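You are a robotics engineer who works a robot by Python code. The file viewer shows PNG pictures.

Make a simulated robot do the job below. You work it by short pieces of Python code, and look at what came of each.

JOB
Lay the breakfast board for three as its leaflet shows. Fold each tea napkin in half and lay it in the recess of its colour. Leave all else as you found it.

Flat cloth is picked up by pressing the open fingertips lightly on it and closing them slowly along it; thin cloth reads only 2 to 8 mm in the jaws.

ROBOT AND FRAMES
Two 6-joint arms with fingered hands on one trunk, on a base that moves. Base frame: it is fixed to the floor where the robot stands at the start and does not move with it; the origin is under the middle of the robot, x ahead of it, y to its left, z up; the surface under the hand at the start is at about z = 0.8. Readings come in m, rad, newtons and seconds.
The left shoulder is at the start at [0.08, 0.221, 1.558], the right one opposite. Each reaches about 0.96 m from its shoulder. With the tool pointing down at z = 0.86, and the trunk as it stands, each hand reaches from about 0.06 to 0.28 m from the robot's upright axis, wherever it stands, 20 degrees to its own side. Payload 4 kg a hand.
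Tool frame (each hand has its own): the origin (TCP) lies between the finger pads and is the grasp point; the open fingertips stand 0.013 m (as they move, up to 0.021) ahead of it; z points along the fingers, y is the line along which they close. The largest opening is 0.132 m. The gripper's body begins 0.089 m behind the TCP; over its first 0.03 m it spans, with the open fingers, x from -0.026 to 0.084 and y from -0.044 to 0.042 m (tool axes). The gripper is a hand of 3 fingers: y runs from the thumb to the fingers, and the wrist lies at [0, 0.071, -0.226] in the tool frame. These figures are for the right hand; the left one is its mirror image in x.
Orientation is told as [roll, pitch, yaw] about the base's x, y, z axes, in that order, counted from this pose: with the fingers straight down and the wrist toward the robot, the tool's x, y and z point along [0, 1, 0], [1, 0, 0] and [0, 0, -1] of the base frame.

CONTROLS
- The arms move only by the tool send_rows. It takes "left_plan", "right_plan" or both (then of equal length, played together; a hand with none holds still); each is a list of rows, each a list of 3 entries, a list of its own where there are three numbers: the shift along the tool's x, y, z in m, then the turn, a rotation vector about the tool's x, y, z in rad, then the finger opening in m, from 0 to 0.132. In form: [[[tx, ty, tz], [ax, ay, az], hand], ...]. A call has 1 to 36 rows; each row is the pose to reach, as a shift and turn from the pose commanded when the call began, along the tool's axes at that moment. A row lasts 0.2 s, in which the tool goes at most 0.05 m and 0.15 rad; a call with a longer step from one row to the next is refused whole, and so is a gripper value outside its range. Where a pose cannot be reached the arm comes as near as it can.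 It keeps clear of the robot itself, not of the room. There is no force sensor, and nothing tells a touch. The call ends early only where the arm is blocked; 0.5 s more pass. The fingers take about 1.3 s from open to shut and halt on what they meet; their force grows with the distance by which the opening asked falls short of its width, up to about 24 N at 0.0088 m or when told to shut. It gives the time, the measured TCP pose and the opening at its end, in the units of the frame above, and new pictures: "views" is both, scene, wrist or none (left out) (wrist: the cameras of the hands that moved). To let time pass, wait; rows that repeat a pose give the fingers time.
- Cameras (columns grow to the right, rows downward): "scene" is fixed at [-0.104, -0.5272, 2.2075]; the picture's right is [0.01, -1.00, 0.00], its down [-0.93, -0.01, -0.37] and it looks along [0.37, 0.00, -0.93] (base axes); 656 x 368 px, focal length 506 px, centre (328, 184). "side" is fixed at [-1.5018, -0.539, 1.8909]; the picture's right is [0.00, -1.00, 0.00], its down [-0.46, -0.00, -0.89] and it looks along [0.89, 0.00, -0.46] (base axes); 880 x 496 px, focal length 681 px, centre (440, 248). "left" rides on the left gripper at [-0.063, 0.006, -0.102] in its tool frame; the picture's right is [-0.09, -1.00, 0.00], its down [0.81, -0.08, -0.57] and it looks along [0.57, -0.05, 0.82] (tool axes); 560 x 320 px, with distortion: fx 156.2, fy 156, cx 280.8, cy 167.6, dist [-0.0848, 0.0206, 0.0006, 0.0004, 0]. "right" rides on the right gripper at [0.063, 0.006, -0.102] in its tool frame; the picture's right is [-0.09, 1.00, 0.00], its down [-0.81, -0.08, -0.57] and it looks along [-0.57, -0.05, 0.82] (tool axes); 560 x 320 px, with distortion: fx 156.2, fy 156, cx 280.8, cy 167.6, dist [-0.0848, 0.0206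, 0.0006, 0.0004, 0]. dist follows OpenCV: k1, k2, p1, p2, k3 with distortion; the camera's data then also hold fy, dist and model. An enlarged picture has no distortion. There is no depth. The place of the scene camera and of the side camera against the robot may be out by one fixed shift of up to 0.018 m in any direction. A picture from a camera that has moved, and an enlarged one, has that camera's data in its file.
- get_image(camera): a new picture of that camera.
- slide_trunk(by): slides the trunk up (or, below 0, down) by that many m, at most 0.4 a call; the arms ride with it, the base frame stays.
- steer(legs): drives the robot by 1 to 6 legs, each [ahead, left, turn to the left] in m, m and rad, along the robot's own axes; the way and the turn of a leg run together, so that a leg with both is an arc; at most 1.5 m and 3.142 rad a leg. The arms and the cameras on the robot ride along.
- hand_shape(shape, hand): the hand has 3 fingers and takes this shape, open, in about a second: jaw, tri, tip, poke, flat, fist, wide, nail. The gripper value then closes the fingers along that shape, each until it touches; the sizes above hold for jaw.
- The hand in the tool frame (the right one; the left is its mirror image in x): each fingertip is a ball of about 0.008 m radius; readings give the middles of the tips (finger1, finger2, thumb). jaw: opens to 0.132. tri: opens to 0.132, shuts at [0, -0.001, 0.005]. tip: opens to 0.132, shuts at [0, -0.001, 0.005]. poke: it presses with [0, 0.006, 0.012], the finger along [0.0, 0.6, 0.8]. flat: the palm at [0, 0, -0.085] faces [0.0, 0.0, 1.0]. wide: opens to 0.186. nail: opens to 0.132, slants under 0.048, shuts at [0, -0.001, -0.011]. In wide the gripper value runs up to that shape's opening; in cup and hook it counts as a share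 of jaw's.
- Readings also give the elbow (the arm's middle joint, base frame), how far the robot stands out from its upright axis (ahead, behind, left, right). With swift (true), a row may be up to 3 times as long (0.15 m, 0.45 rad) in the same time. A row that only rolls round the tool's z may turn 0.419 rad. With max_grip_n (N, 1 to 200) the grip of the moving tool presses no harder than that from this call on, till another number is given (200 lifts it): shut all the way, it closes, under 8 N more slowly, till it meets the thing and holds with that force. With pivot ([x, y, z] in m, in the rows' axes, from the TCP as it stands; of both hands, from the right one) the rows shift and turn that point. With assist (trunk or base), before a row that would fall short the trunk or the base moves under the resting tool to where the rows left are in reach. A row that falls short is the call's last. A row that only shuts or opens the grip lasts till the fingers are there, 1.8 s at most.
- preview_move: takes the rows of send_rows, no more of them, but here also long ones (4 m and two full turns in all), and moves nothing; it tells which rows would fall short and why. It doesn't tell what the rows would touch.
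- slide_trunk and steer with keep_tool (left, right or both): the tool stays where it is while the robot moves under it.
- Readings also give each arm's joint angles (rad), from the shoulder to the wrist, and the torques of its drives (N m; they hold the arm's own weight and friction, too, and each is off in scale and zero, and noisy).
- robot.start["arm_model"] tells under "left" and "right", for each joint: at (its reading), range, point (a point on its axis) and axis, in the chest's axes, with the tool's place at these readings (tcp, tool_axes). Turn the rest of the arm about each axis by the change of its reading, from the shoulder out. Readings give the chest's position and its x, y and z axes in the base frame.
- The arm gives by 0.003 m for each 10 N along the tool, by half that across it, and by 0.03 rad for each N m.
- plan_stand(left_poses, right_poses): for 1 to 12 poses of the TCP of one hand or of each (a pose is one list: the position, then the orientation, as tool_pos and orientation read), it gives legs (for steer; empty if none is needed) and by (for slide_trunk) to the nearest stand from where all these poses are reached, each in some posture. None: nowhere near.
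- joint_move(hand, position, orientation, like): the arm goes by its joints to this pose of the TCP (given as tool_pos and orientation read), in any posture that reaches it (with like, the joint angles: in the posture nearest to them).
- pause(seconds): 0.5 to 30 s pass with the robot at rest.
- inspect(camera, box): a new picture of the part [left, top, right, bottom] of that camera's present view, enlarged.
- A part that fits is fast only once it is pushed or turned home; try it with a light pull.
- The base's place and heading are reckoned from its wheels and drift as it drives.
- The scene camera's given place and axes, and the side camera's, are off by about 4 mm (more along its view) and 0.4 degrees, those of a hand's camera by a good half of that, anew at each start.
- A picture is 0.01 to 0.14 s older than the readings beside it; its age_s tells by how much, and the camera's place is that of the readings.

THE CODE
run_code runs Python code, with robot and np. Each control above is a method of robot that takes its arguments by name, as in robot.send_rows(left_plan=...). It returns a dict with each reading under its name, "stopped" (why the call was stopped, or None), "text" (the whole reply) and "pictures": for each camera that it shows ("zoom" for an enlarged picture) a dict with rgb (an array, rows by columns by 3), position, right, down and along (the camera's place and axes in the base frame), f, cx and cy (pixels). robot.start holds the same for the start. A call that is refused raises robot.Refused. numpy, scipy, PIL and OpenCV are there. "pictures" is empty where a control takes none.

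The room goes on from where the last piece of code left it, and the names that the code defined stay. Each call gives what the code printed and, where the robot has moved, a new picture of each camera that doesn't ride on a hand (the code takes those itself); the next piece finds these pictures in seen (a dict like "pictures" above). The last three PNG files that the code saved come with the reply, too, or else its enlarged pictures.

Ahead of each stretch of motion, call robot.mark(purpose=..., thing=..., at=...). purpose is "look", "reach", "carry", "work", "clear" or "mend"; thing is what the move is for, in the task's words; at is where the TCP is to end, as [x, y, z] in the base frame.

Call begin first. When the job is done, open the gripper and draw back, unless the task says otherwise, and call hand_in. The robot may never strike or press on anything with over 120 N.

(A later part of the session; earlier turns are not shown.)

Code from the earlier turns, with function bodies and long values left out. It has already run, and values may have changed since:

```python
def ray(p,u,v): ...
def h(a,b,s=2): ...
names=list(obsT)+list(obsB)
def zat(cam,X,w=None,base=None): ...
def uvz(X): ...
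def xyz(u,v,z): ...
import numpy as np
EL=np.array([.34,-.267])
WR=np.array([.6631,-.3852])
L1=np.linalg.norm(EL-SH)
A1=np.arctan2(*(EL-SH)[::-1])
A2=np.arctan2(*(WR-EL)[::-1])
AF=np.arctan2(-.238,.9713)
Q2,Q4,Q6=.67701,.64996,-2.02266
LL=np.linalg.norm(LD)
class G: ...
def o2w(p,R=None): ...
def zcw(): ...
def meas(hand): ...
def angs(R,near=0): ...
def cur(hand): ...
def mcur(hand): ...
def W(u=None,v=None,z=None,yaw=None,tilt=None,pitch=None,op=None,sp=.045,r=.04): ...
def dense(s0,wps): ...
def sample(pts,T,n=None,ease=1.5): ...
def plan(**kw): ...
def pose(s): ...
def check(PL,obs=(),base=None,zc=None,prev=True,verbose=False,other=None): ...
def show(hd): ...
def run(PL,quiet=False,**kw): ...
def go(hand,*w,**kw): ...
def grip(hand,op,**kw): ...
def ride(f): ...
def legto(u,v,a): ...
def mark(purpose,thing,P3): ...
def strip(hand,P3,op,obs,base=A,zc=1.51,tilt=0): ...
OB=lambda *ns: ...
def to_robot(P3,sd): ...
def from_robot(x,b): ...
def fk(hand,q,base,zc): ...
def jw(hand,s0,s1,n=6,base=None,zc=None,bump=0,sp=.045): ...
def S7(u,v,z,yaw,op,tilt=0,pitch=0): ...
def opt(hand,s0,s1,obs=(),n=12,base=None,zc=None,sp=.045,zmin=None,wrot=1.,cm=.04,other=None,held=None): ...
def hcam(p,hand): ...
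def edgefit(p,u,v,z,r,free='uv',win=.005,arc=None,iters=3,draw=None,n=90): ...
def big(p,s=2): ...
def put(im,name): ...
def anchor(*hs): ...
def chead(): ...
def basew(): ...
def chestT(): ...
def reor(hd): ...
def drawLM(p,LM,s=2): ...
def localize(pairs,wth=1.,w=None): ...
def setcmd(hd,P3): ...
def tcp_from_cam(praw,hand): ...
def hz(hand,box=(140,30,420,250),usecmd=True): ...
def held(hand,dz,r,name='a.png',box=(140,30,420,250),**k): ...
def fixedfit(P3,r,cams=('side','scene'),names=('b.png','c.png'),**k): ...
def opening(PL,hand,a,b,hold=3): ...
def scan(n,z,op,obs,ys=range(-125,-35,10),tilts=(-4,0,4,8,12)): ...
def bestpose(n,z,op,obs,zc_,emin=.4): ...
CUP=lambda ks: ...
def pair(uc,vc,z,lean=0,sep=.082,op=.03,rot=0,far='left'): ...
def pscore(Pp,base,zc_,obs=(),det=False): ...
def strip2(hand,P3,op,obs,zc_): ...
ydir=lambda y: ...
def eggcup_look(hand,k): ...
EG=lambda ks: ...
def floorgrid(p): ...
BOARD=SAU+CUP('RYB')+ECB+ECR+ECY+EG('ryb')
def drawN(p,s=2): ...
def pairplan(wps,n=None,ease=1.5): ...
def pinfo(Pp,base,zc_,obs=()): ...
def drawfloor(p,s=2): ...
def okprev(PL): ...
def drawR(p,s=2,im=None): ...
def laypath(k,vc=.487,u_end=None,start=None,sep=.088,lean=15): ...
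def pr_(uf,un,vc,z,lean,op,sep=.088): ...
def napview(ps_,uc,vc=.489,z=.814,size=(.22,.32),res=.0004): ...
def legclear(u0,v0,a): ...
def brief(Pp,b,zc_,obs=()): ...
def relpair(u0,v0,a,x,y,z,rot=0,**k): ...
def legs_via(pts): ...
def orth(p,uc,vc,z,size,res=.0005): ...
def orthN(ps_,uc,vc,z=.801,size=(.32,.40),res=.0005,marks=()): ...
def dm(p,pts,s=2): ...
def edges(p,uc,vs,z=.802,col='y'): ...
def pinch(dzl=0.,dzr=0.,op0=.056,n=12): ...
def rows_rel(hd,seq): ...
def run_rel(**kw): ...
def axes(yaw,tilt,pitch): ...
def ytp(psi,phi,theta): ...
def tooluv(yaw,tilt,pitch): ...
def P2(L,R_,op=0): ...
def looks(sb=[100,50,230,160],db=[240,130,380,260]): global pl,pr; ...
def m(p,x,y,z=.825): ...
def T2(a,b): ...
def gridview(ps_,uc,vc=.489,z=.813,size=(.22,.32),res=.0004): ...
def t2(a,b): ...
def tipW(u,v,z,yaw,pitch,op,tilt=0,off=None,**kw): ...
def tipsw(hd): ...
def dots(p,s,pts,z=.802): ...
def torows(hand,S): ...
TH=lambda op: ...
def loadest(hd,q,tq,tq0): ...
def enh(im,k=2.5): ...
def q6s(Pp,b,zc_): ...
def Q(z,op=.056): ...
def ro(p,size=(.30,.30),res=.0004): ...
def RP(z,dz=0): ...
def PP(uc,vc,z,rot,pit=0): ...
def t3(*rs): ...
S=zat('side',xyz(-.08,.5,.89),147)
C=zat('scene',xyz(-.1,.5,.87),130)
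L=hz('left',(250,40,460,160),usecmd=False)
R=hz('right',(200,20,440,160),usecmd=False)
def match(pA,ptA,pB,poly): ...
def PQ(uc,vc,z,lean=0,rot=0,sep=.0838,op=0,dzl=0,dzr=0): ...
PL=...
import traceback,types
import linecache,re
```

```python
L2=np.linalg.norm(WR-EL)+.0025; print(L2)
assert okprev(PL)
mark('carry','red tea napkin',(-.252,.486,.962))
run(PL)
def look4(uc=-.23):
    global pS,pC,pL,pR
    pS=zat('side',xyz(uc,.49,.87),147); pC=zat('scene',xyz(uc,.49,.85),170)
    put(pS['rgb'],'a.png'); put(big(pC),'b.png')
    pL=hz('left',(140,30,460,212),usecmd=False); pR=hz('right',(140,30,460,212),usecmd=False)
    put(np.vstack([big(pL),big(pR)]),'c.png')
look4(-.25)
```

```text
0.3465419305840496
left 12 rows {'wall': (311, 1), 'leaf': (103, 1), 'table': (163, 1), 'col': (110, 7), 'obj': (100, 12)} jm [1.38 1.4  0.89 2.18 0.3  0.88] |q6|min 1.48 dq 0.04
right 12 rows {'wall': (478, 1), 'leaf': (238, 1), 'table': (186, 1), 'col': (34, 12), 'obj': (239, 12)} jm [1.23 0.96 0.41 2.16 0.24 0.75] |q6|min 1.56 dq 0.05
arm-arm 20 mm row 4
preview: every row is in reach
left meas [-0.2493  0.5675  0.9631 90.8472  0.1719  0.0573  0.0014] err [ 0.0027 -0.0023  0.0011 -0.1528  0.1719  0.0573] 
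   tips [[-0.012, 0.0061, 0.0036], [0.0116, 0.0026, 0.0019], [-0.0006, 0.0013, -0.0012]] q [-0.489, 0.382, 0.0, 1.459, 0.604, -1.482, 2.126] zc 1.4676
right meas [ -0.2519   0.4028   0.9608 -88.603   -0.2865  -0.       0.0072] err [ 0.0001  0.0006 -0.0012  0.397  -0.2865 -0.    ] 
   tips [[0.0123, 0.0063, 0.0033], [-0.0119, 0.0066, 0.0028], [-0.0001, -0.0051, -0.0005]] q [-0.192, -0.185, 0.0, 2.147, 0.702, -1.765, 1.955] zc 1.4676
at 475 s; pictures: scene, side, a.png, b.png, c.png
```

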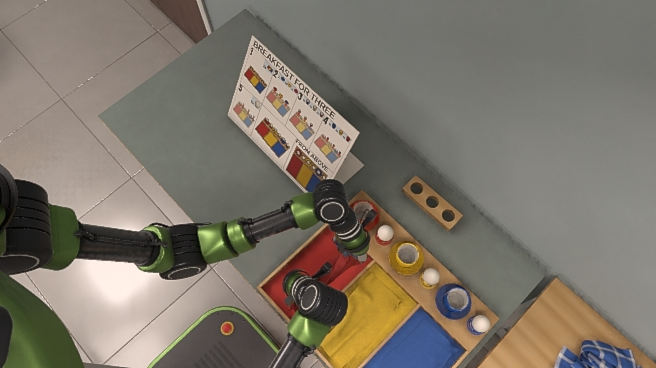

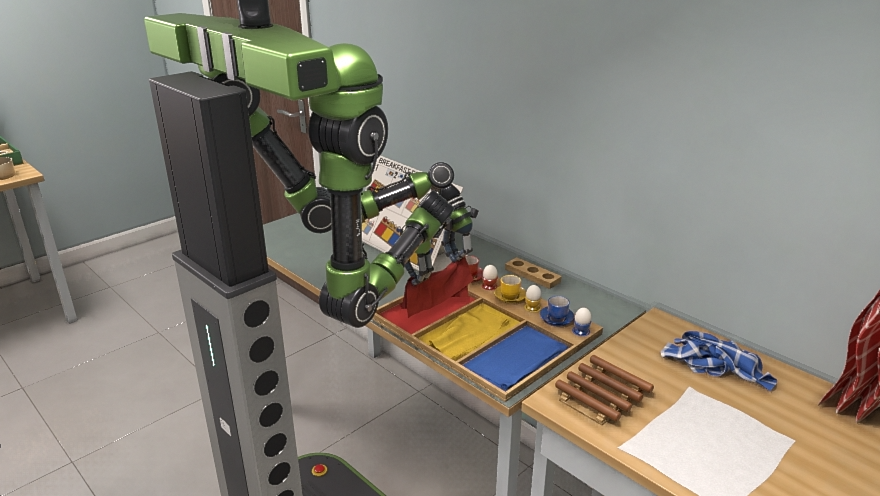

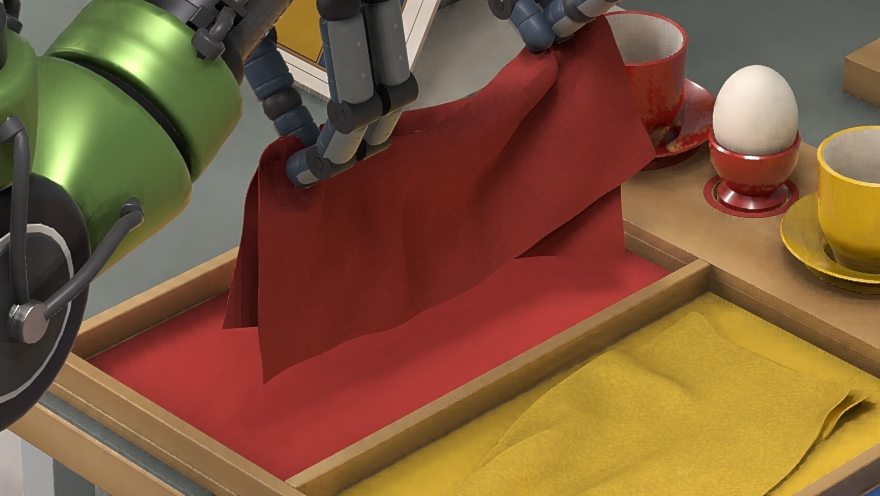

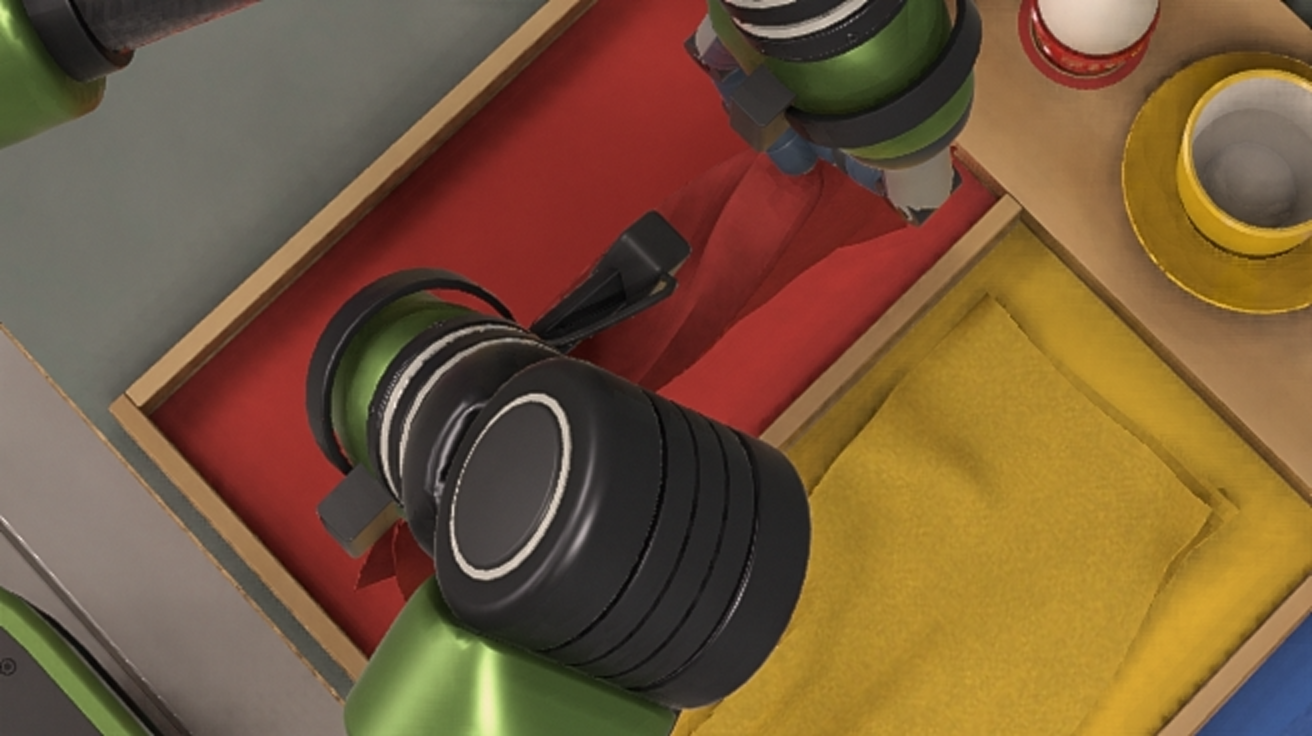

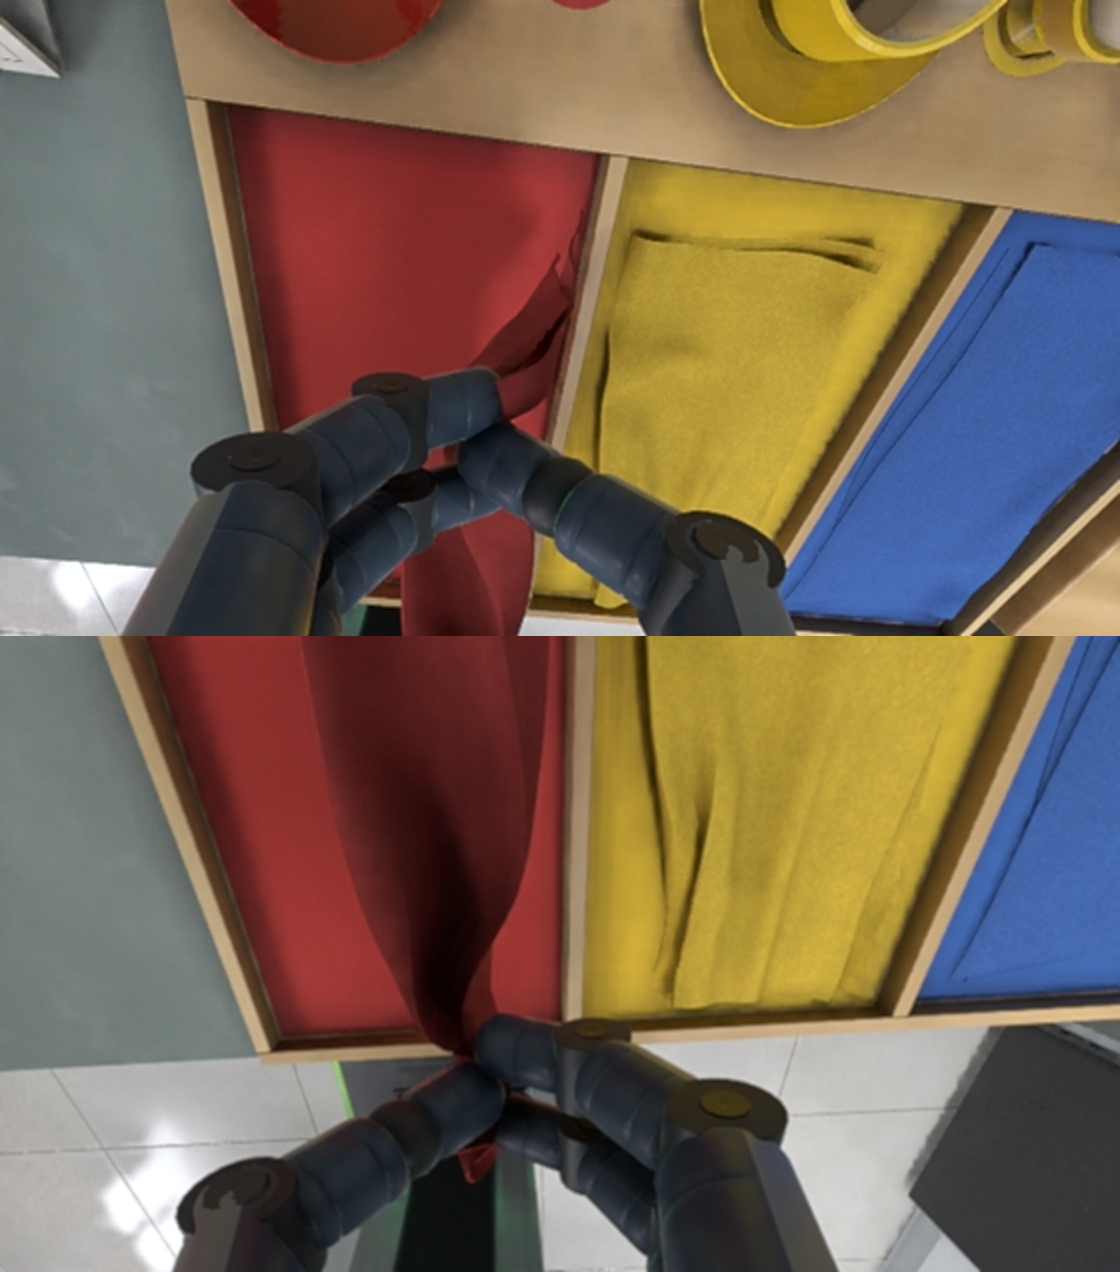

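```python
def onu(p,x,y,uu):
    o,d=ray(p,x,y); A=uvz(o); B=uvz(o+d); return uvz(o+d*((uu-A[0])/(B[0]-A[0])))
print('+u near',t3(ray(pS,222,328),ray(pC,*h(356,588))))
for uu in (-.24,-.25,-.26,-.27): print('-u near',onu(pS,265,384,uu))
print('+u far',t3(ray(pS,626,256),ray(pL,*h(558,254))))
print('-u far',t3(ray(pS,656,156),ray(pL,*h(584,205))),t3(ray(pS,656,156),ray(pC,*h(953,148))))
print('fold near end',[onu(pS,262,150,uu) for uu in (-.245,-.252)], 'fold far end',[onu(pS,607,15,uu) for uu in(-.255,-.265)])
pS2=zat('side',xyz(-.25,.39,.89),80); pC2=zat('scene',xyz(-.25,.375,.86),60)
put(enh(pS2['rgb'],1.5),'a.png'); put(enh(big(pC2),1.5),'b.png')
```

```text
+u near (array([-0.2349,  0.3618,  0.8781]), array([0.0002, 0.0002]))
-u near [-0.24    0.3825  0.8405]
-u near [-0.25    0.3738  0.8493]
-u near [-0.26   0.365  0.858]
-u near [-0.27    0.3562  0.8667]
+u far (array([-0.2729,  0.5904,  0.8359]), array([0.0007, 0.0007]))
-u far (array([-0.2716,  0.6132,  0.8828]), array([0.0004, 0.0004])) (array([-0.27  ,  0.6134,  0.882 ]), array([0.0006, 0.0006]))
fold near end [array([-0.245 ,  0.3796,  0.9691]), array([-0.252 ,  0.3734,  0.9744])] fold far end [array([-0.255 ,  0.5931,  0.9622]), array([-0.265 ,  0.5824,  0.97  ])]
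at 475 s; pictures: a.png, b.png
```

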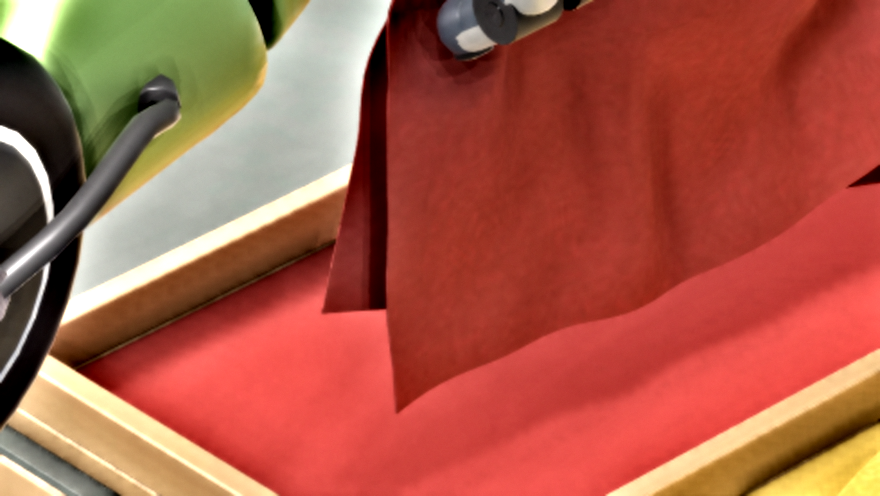

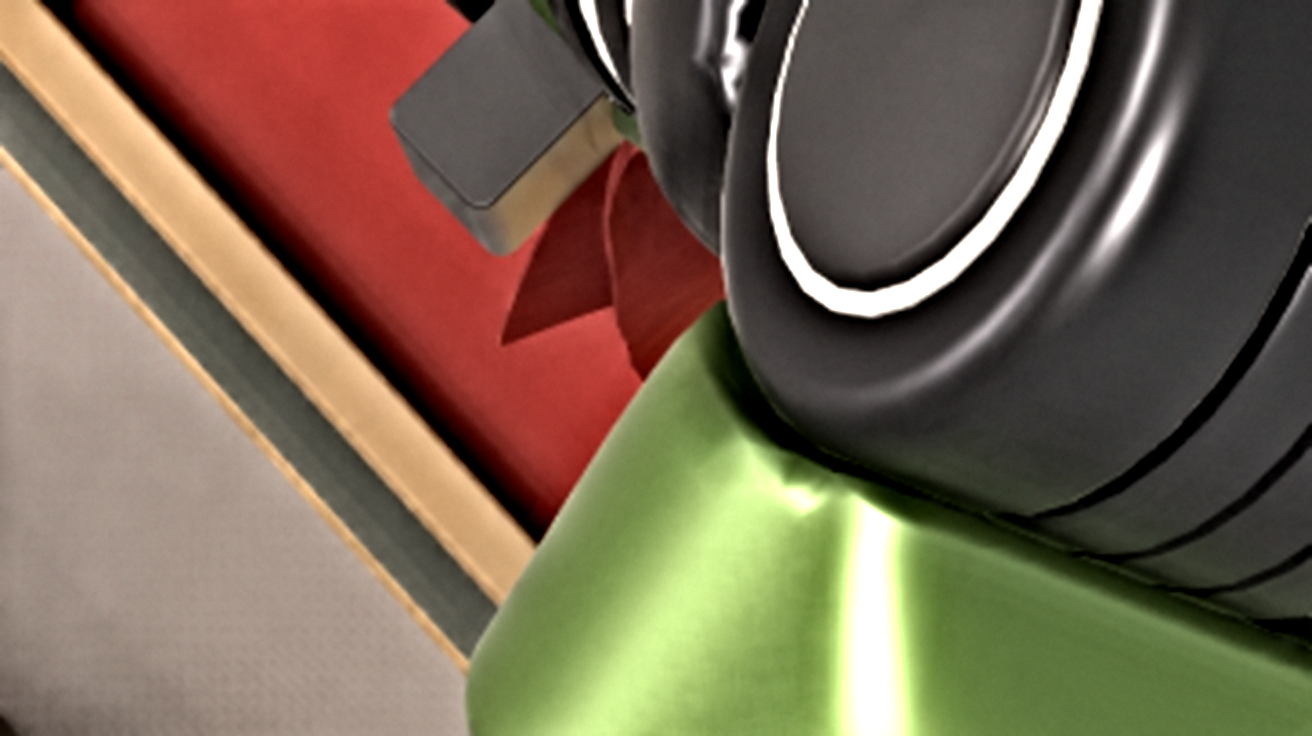

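```python
def P2h(Lp,Rp,op=0,leanl=0,leanr=0,rot=None):
    Lp=np.array(Lp,float);Rp=np.array(Rp,float)
    rot=np.degrees(np.arctan2(Lp[0]-Rp[0],Lp[1]-Rp[1])) if rot is None else rot
    return {'left':S7(*Lp,91+rot,op,0,-leanl),'right':S7(*Rp,-89+rot,op,0,leanr)}
PL=pairplan([(P2h((-.254,.586,.940),(-.270,.418,.945),rot=1),dict(sp=.012,r=.015)),
             (P2h((-.255,.577,.916),(-.270,.408,.922),rot=1),dict(sp=.012,r=.015)),
             (P2h((-.255,.573,.899),(-.264,.403,.905),rot=1),dict(sp=.010,r=.015))])
print(PL['left'].round(3)[:,:4],PL['right'].round(3)[:,:4])
assert okprev(PL)
mark('carry','red tea napkin',(-.26,.488,.902))
run(PL)
look4(-.25)
```

```text
[[-0.252  0.572  0.959 91.135]
 [-0.253  0.578  0.951 91.506]
 [-0.254  0.583  0.941 91.849]
 [-0.254  0.582  0.93  91.996]
 [-0.255  0.579  0.92  92.   ]
 [-0.255  0.576  0.91  92.   ]
 [-0.255  0.574  0.902 92.   ]
 [-0.255  0.573  0.899 92.   ]] [[ -0.254   0.404   0.96  -88.872]
 [ -0.261   0.41    0.954 -88.519]
 [ -0.267   0.414   0.946 -88.168]
 [ -0.27    0.414   0.935 -88.003]
 [ -0.27    0.41    0.925 -88.   ]
 [ -0.268   0.406   0.916 -88.   ]
 [ -0.265   0.404   0.908 -88.   ]
 [ -0.264   0.403   0.905 -88.   ]]
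left 8 rows {'wall': (302, 3), 'leaf': (180, 8), 'table': (156, 8), 'col': (111, 8), 'obj': (78, 4)} jm [1.38 1.54 1.14 2.25 0.54 0.88] |q6|min 1.32 dq 0.04
right 8 rows {'wall': (470, 3), 'leaf': (294, 8), 'table': (160, 8), 'col': (32, 6), 'obj': (206, 8)} jm [1.69 0.93 0.42 2.15 0.24 1.05] |q6|min 1.67 dq 0.04
arm-arm 20 mm row 1
preview: every row is in reach
left meas [-0.2529  0.5693  0.8969 92.1644  0.1719  0.2865  0.0014] err [ 0.0021 -0.0037 -0.0021  0.1644  0.1719  0.2865] 
   tips [[-0.012, 0.0061, 0.0036], [0.0116, 0.0026, 0.0019], [-0.0006, 0.0013, -0.0012]] q [-0.49, 0.379, 0.0, 1.276, 0.62, -1.312, 2.037] zc 1.4676
right meas [ -0.263    0.4034   0.9031 -87.5135  -0.4011   0.1146   0.0072] err [ 0.001   0.0004 -0.0019  0.4865 -0.4011  0.1146] 
   tips [[0.0123, 0.0063, 0.0033], [-0.0119, 0.0066, 0.0028], [-0.0001, -0.0051, -0.0005]] q [-0.154, -0.215, 0.0, 2.005, 0.698, -1.667, 1.803] zc 1.4676
at 477 s; pictures: scene, side, a.png, b.png, c.png
```

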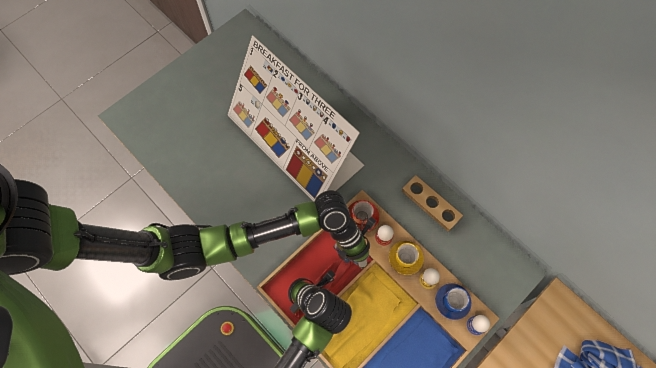

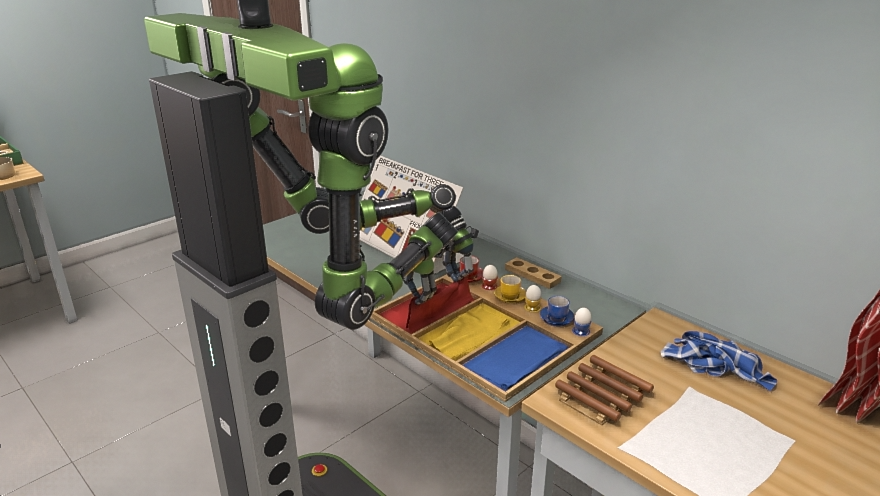

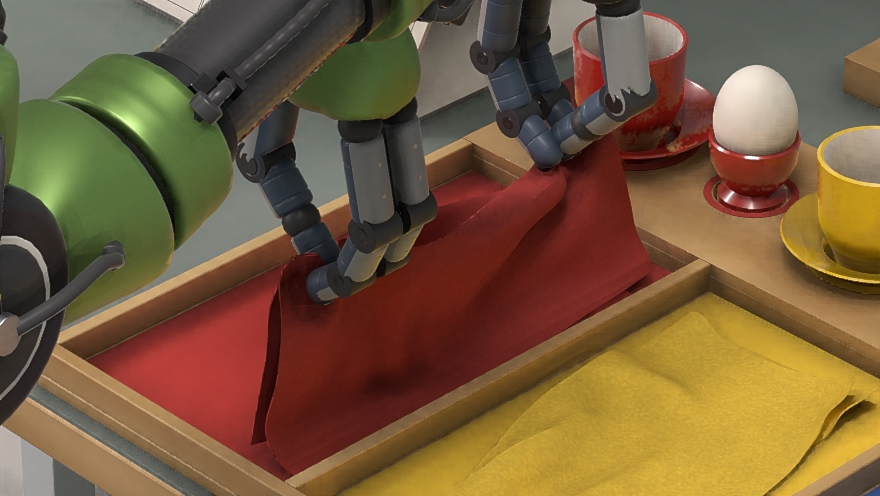

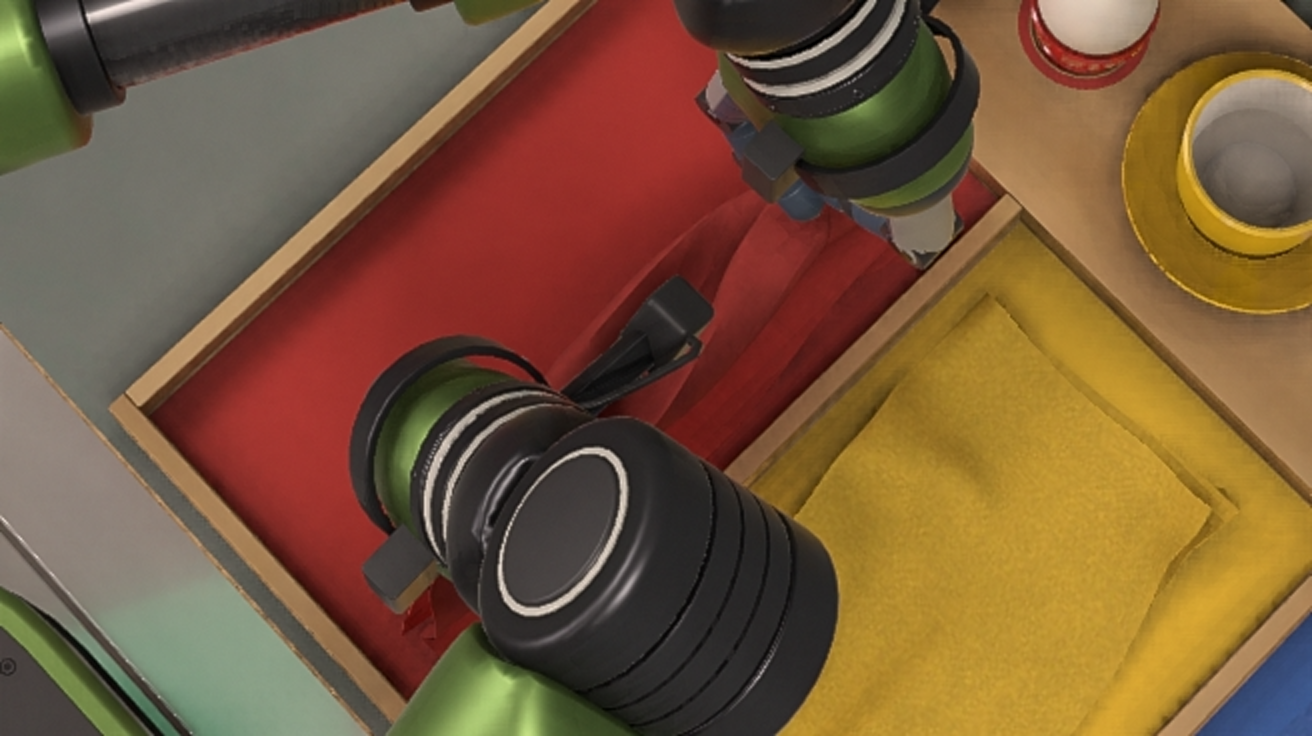

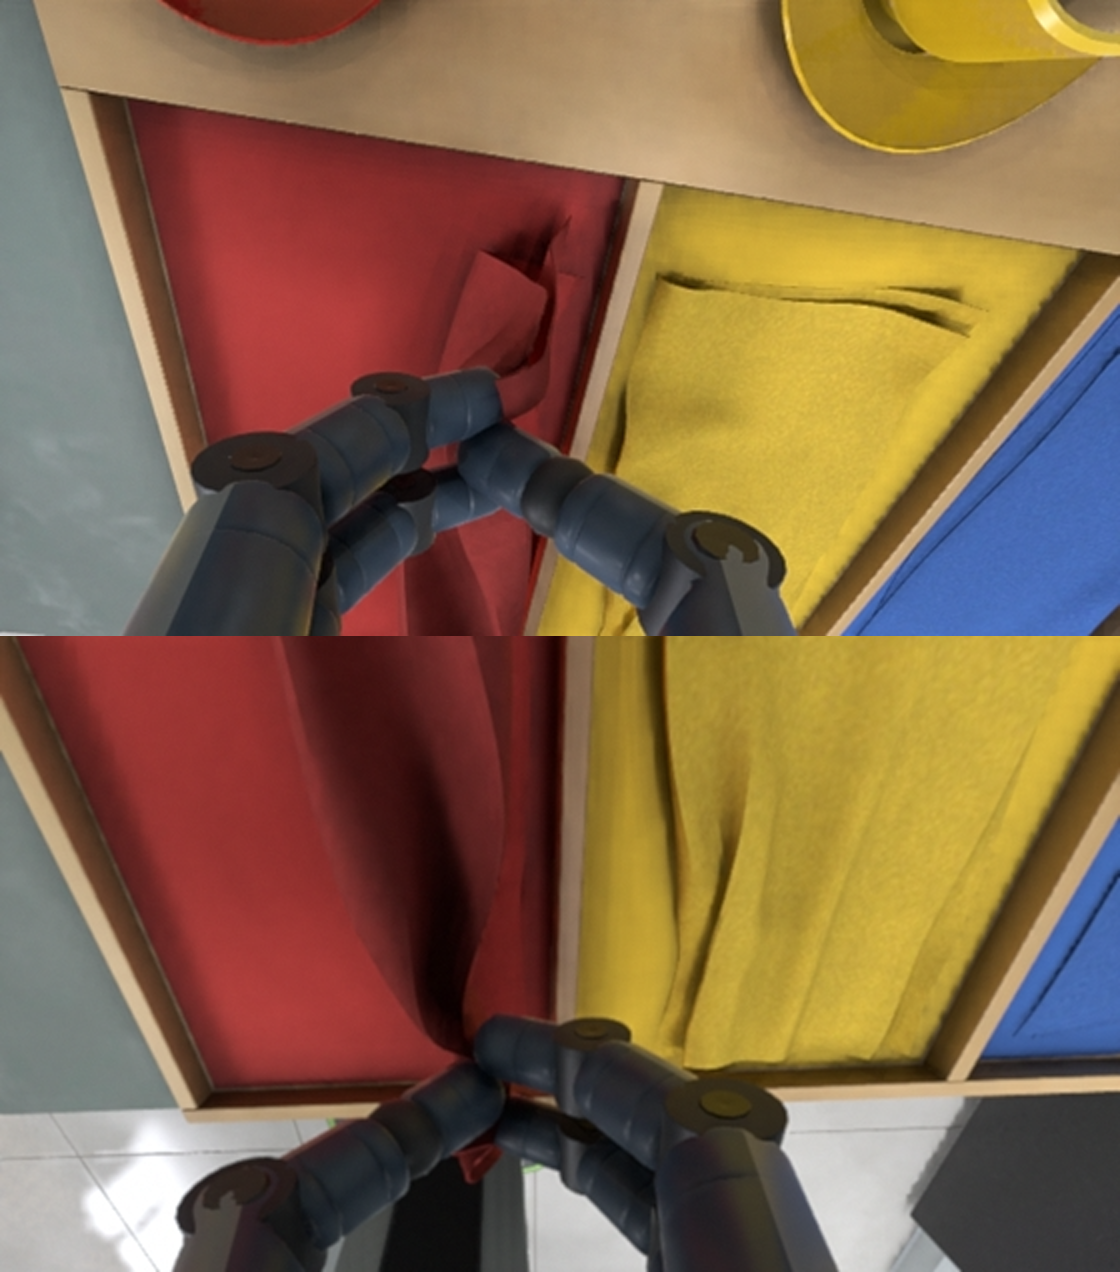

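```python
pL2=hz('left',(255,70,345,150),usecmd=False); pS2=zat('side',xyz(-.262,.375,.84),75); pS3=zat('side',xyz(-.265,.59,.84),75)
put(enh(big(pL2),1.5),'a.png'); put(np.vstack([enh(pS2['rgb'],1.5),enh(pS3['rgb'],1.5)]),'b.png')
print('bottom far corner',m(pL,586,277,.8115),'top far',t3(ray(pL,*h(571,213)),ray(pS,651,268)),'bulge',m(pL,477,251,.82))
print('bottom near',t3(ray(pS,251,444),ray(pC,*h(402,635))))
```

```text
bottom far corner [-0.2812  0.5955  0.8115] top far (array([-0.2698,  0.6148,  0.8171]), array([0.001, 0.001])) bulge [-0.2412  0.6007  0.82  ]
bottom near (array([-0.2491,  0.3651,  0.8198]), array([0., 0.]))
at 477 s; pictures: a.png, b.png
```

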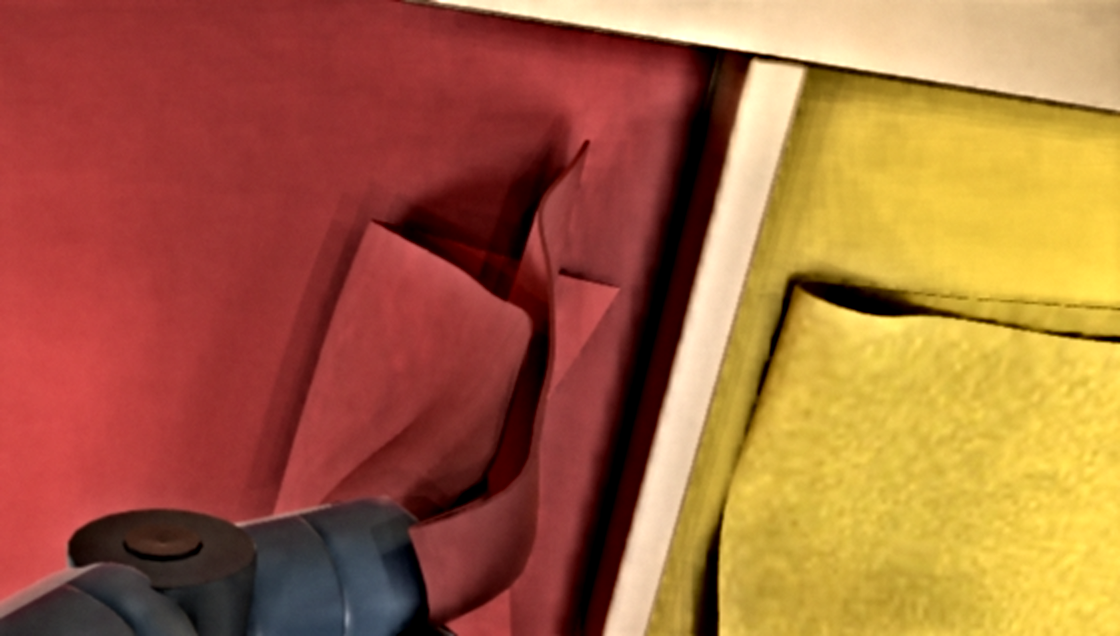

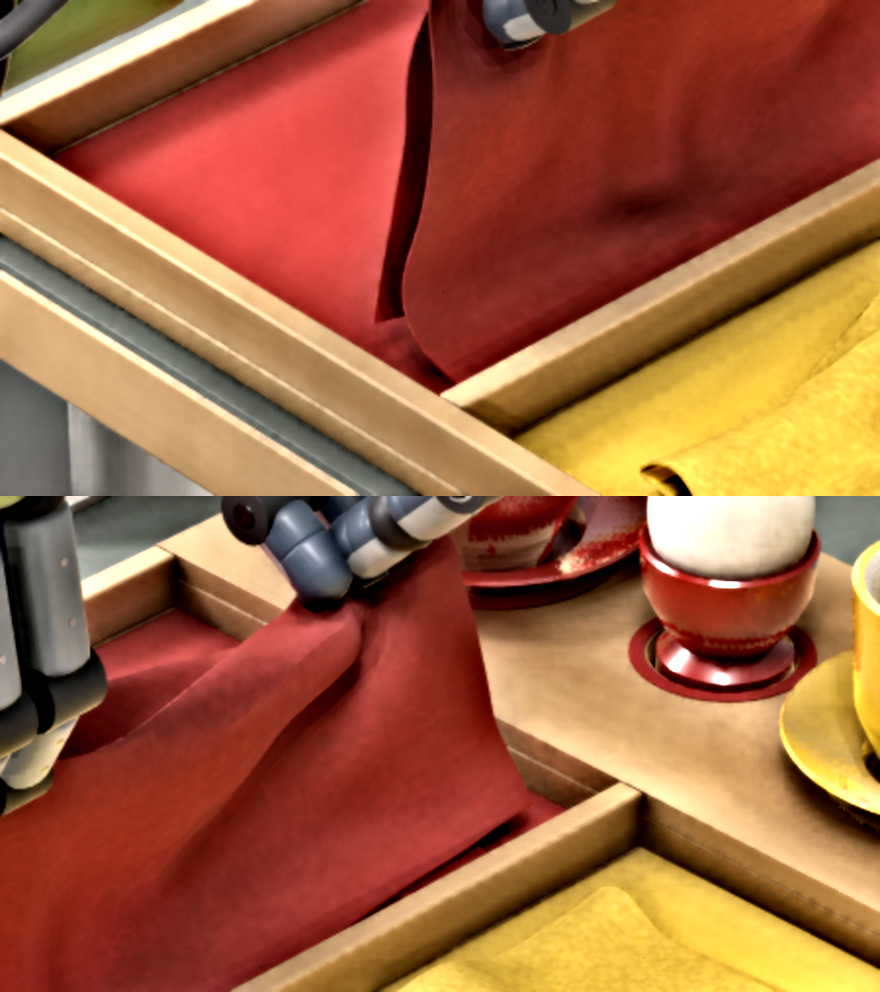

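```python
PL=pairplan([(P2h((-.258,.572,.890),(-.266,.402,.896),rot=1),dict(sp=.008,r=.006)),
             (P2h((-.236,.572,.877),(-.225,.401,.886),rot=-2,leanl=-3,leanr=-3),dict(sp=.013,r=.015)),
             (P2h((-.213,.574,.857),(-.191,.399,.862),rot=-5,leanl=-7,leanr=-8),dict(sp=.013,r=.015)),
             (P2h((-.199,.575,.836),(-.171,.397,.835),rot=-7,leanl=-10,leanr=-12),dict(sp=.011,r=.015))])
print(PL['left'].round(3)[:,:6],PL['right'].round(3)[:,:6])
assert okprev(PL)
mark('work','red tea napkin',(-.185,.486,.835))
run(PL)
look4(-.21)
```

```text
[[-0.256  0.573  0.897 92.     0.     0.   ]
 [-0.257  0.572  0.892 91.929  0.     0.071]
 [-0.251  0.572  0.886 91.053  0.     0.947]
 [-0.243  0.572  0.881 89.955  0.     2.061]
 [-0.235  0.572  0.876 88.916  0.     3.223]
 [-0.228  0.573  0.87  87.938  0.     4.426]
 [-0.221  0.573  0.864 87.019  0.     5.645]
 [-0.215  0.574  0.857 86.184  0.     6.792]
 [-0.209  0.574  0.851 85.441  0.     7.849]
 [-0.205  0.575  0.844 84.789  0.     8.816]
 [-0.2    0.575  0.838 84.21   0.     9.684]
 [-0.199  0.575  0.836 84.     0.    10.   ]] [[ -0.265   0.403   0.902 -88.      0.      0.   ]
 [ -0.262   0.402   0.895 -88.278   0.     -0.278]
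 [ -0.25    0.402   0.892 -89.189   0.     -1.189]
 [ -0.237   0.401   0.889 -90.105   0.     -2.11 ]
 [ -0.225   0.401   0.885 -91.037   0.     -3.228]
 [ -0.214   0.4     0.878 -91.973   0.     -4.623]
 [ -0.203   0.4     0.871 -92.901   0.     -6.168]
 [ -0.194   0.399   0.863 -93.771   0.     -7.668]
 [ -0.186   0.398   0.855 -94.529   0.     -9.072]
 [ -0.179   0.398   0.846 -95.19    0.    -10.381]
 [ -0.173   0.397   0.838 -95.784   0.    -11.568]
 [ -0.171   0.397   0.835 -96.      0.    -12.   ]]
left 12 rows {'wall': (307, 12), 'leaf': (107, 12), 'table': (75, 12), 'col': (111, 3), 'obj': (37, 12)} jm [1.38 1.5  1.06 1.98 0.67 0.97] |q6|min 1.30 dq 0.05
right 12 rows {'wall': (482, 1), 'leaf': (210, 12), 'table': (105, 12), 'col': (33, 1), 'obj': (183, 12)} jm [1.29 0.93 0.56 2.17 0.34 0.78] |q6|min 1.33 dq 0.05
arm-arm 22 mm row 3
preview: every row is in reach
left meas [-0.1962  0.5743  0.8363 84.1814  0.1129  9.9122  0.    ] err [ 0.0028 -0.0007  0.0003  0.1814  0.1129 -0.0878] 
   tips [[-0.012, 0.0061, 0.0036], [0.011, 0.0029, 0.0023], [-0.0006, 0.0013, -0.0012]] q [-0.309, 0.347, 0.0, 1.098, 0.88, -1.333, 1.604] zc 1.4676
right meas [ -0.1713   0.397    0.8335 -95.3639   0.     -11.9748   0.0072] err [-0.0003 -0.     -0.0015  0.6361  0.      0.0252] 
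   tips [[0.0123, 0.0063, 0.0033], [-0.0119, 0.0066, 0.0028], [-0.0001, -0.0051, -0.0005]] q [-0.585, -0.112, 0.0, 1.731, 0.386, -1.316, 2.215] zc 1.4676
at 480 s; pictures: scene, side, a.png, b.png, c.png
```

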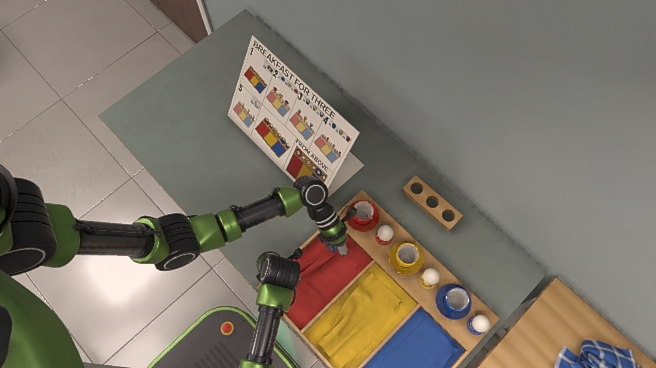

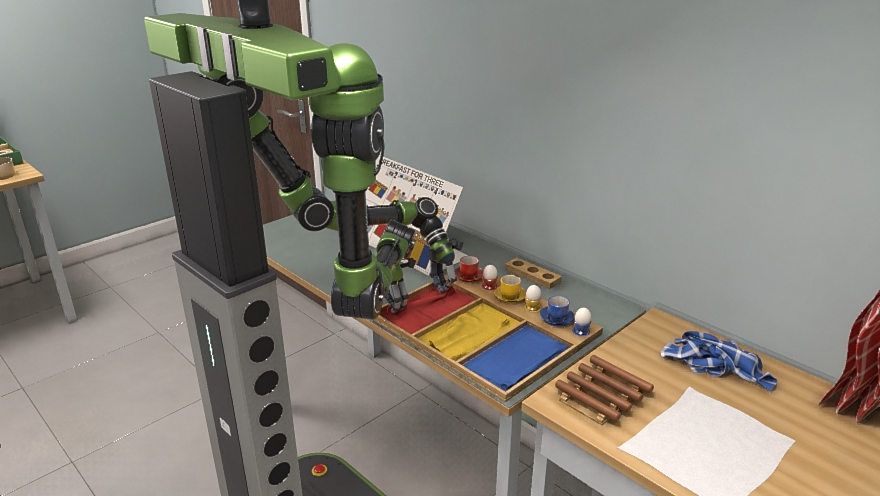

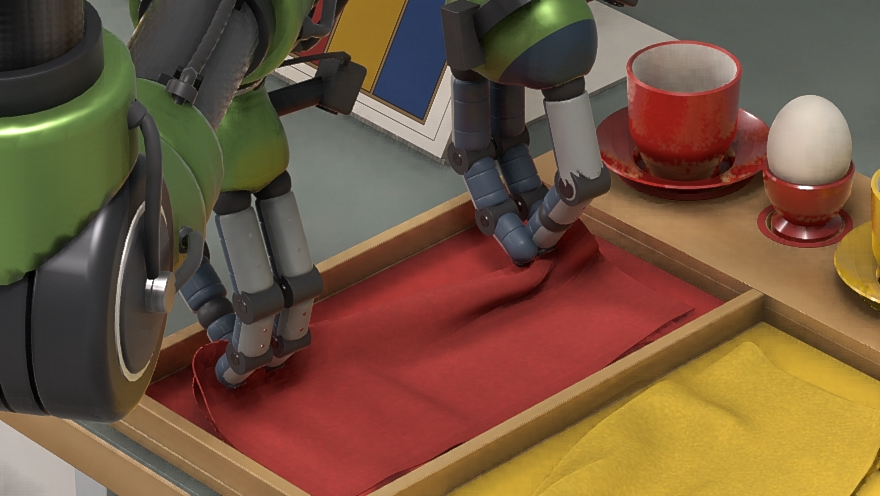

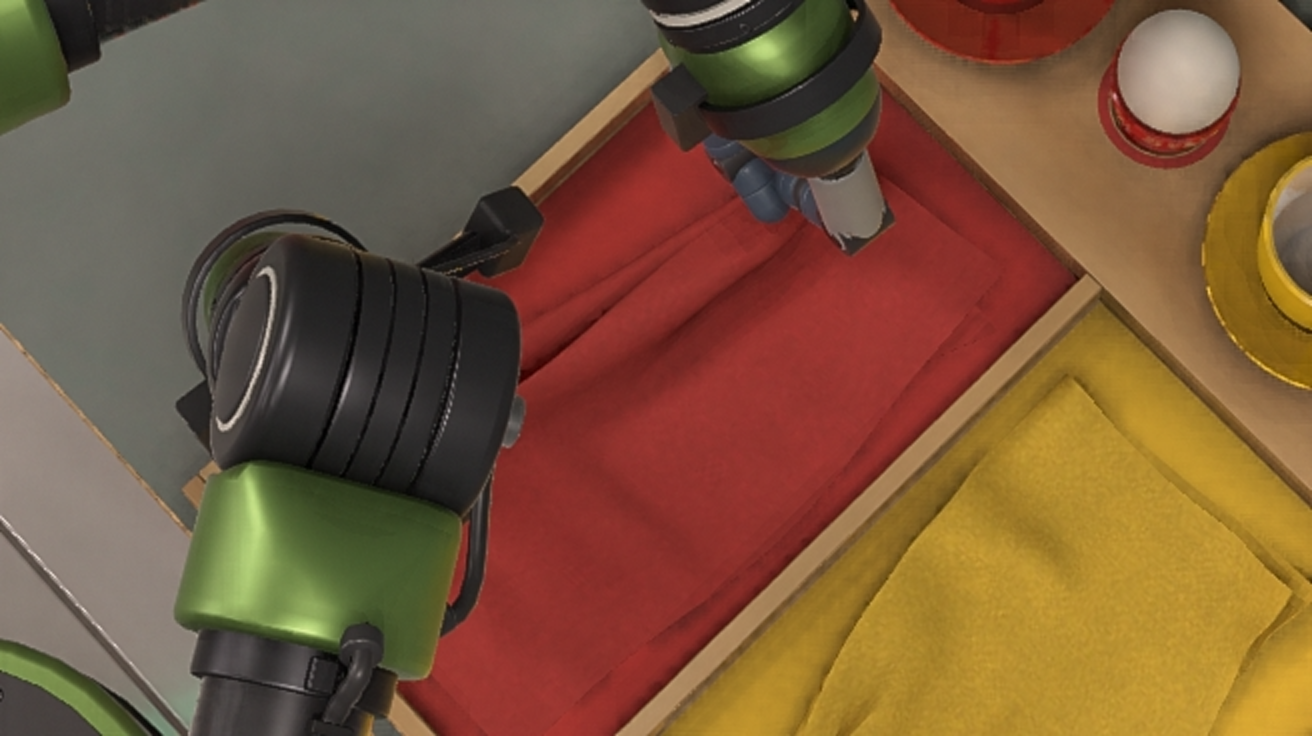

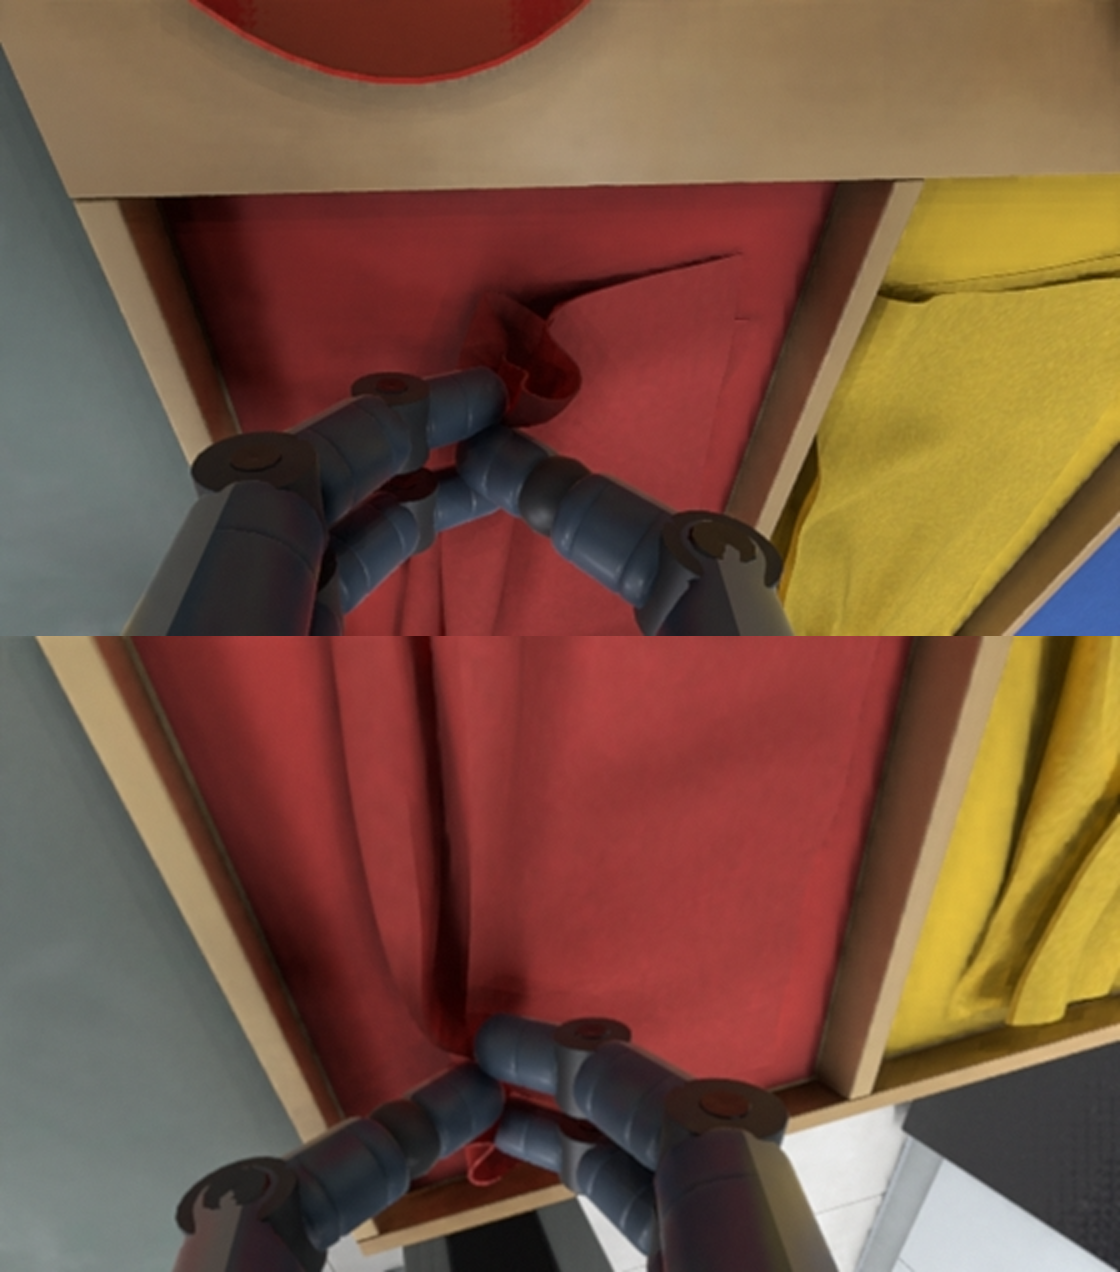

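```python
pL2=hz('left',(245,85,365,165),usecmd=False); pR2=hz('right',(215,120,335,200),usecmd=False)
put(np.vstack([enh(big(pL2),1.5),enh(big(pR2),1.5)]),'a.png')
pS2=zat('side',xyz(-.19,.385,.825),70); pS3=zat('side',xyz(-.2,.58,.825),70)
put(np.vstack([enh(pS2['rgb'],1.5),enh(pS3['rgb'],1.5)]),'b.png')
put(enh(gridview([pC,pR,pL],-.208),1.5),'c.png')
print('far top',m(pL,740,253,.813),'far bottom',m(pL,757,320,.8115),'fold end',m(pL,487,295,.815))
```

```text
far top [-0.2617  0.613   0.813 ] far bottom [-0.2733  0.5949  0.8115] fold end [-0.1968  0.6067  0.815 ]
at 480 s; pictures: a.png, b.png, c.png
```

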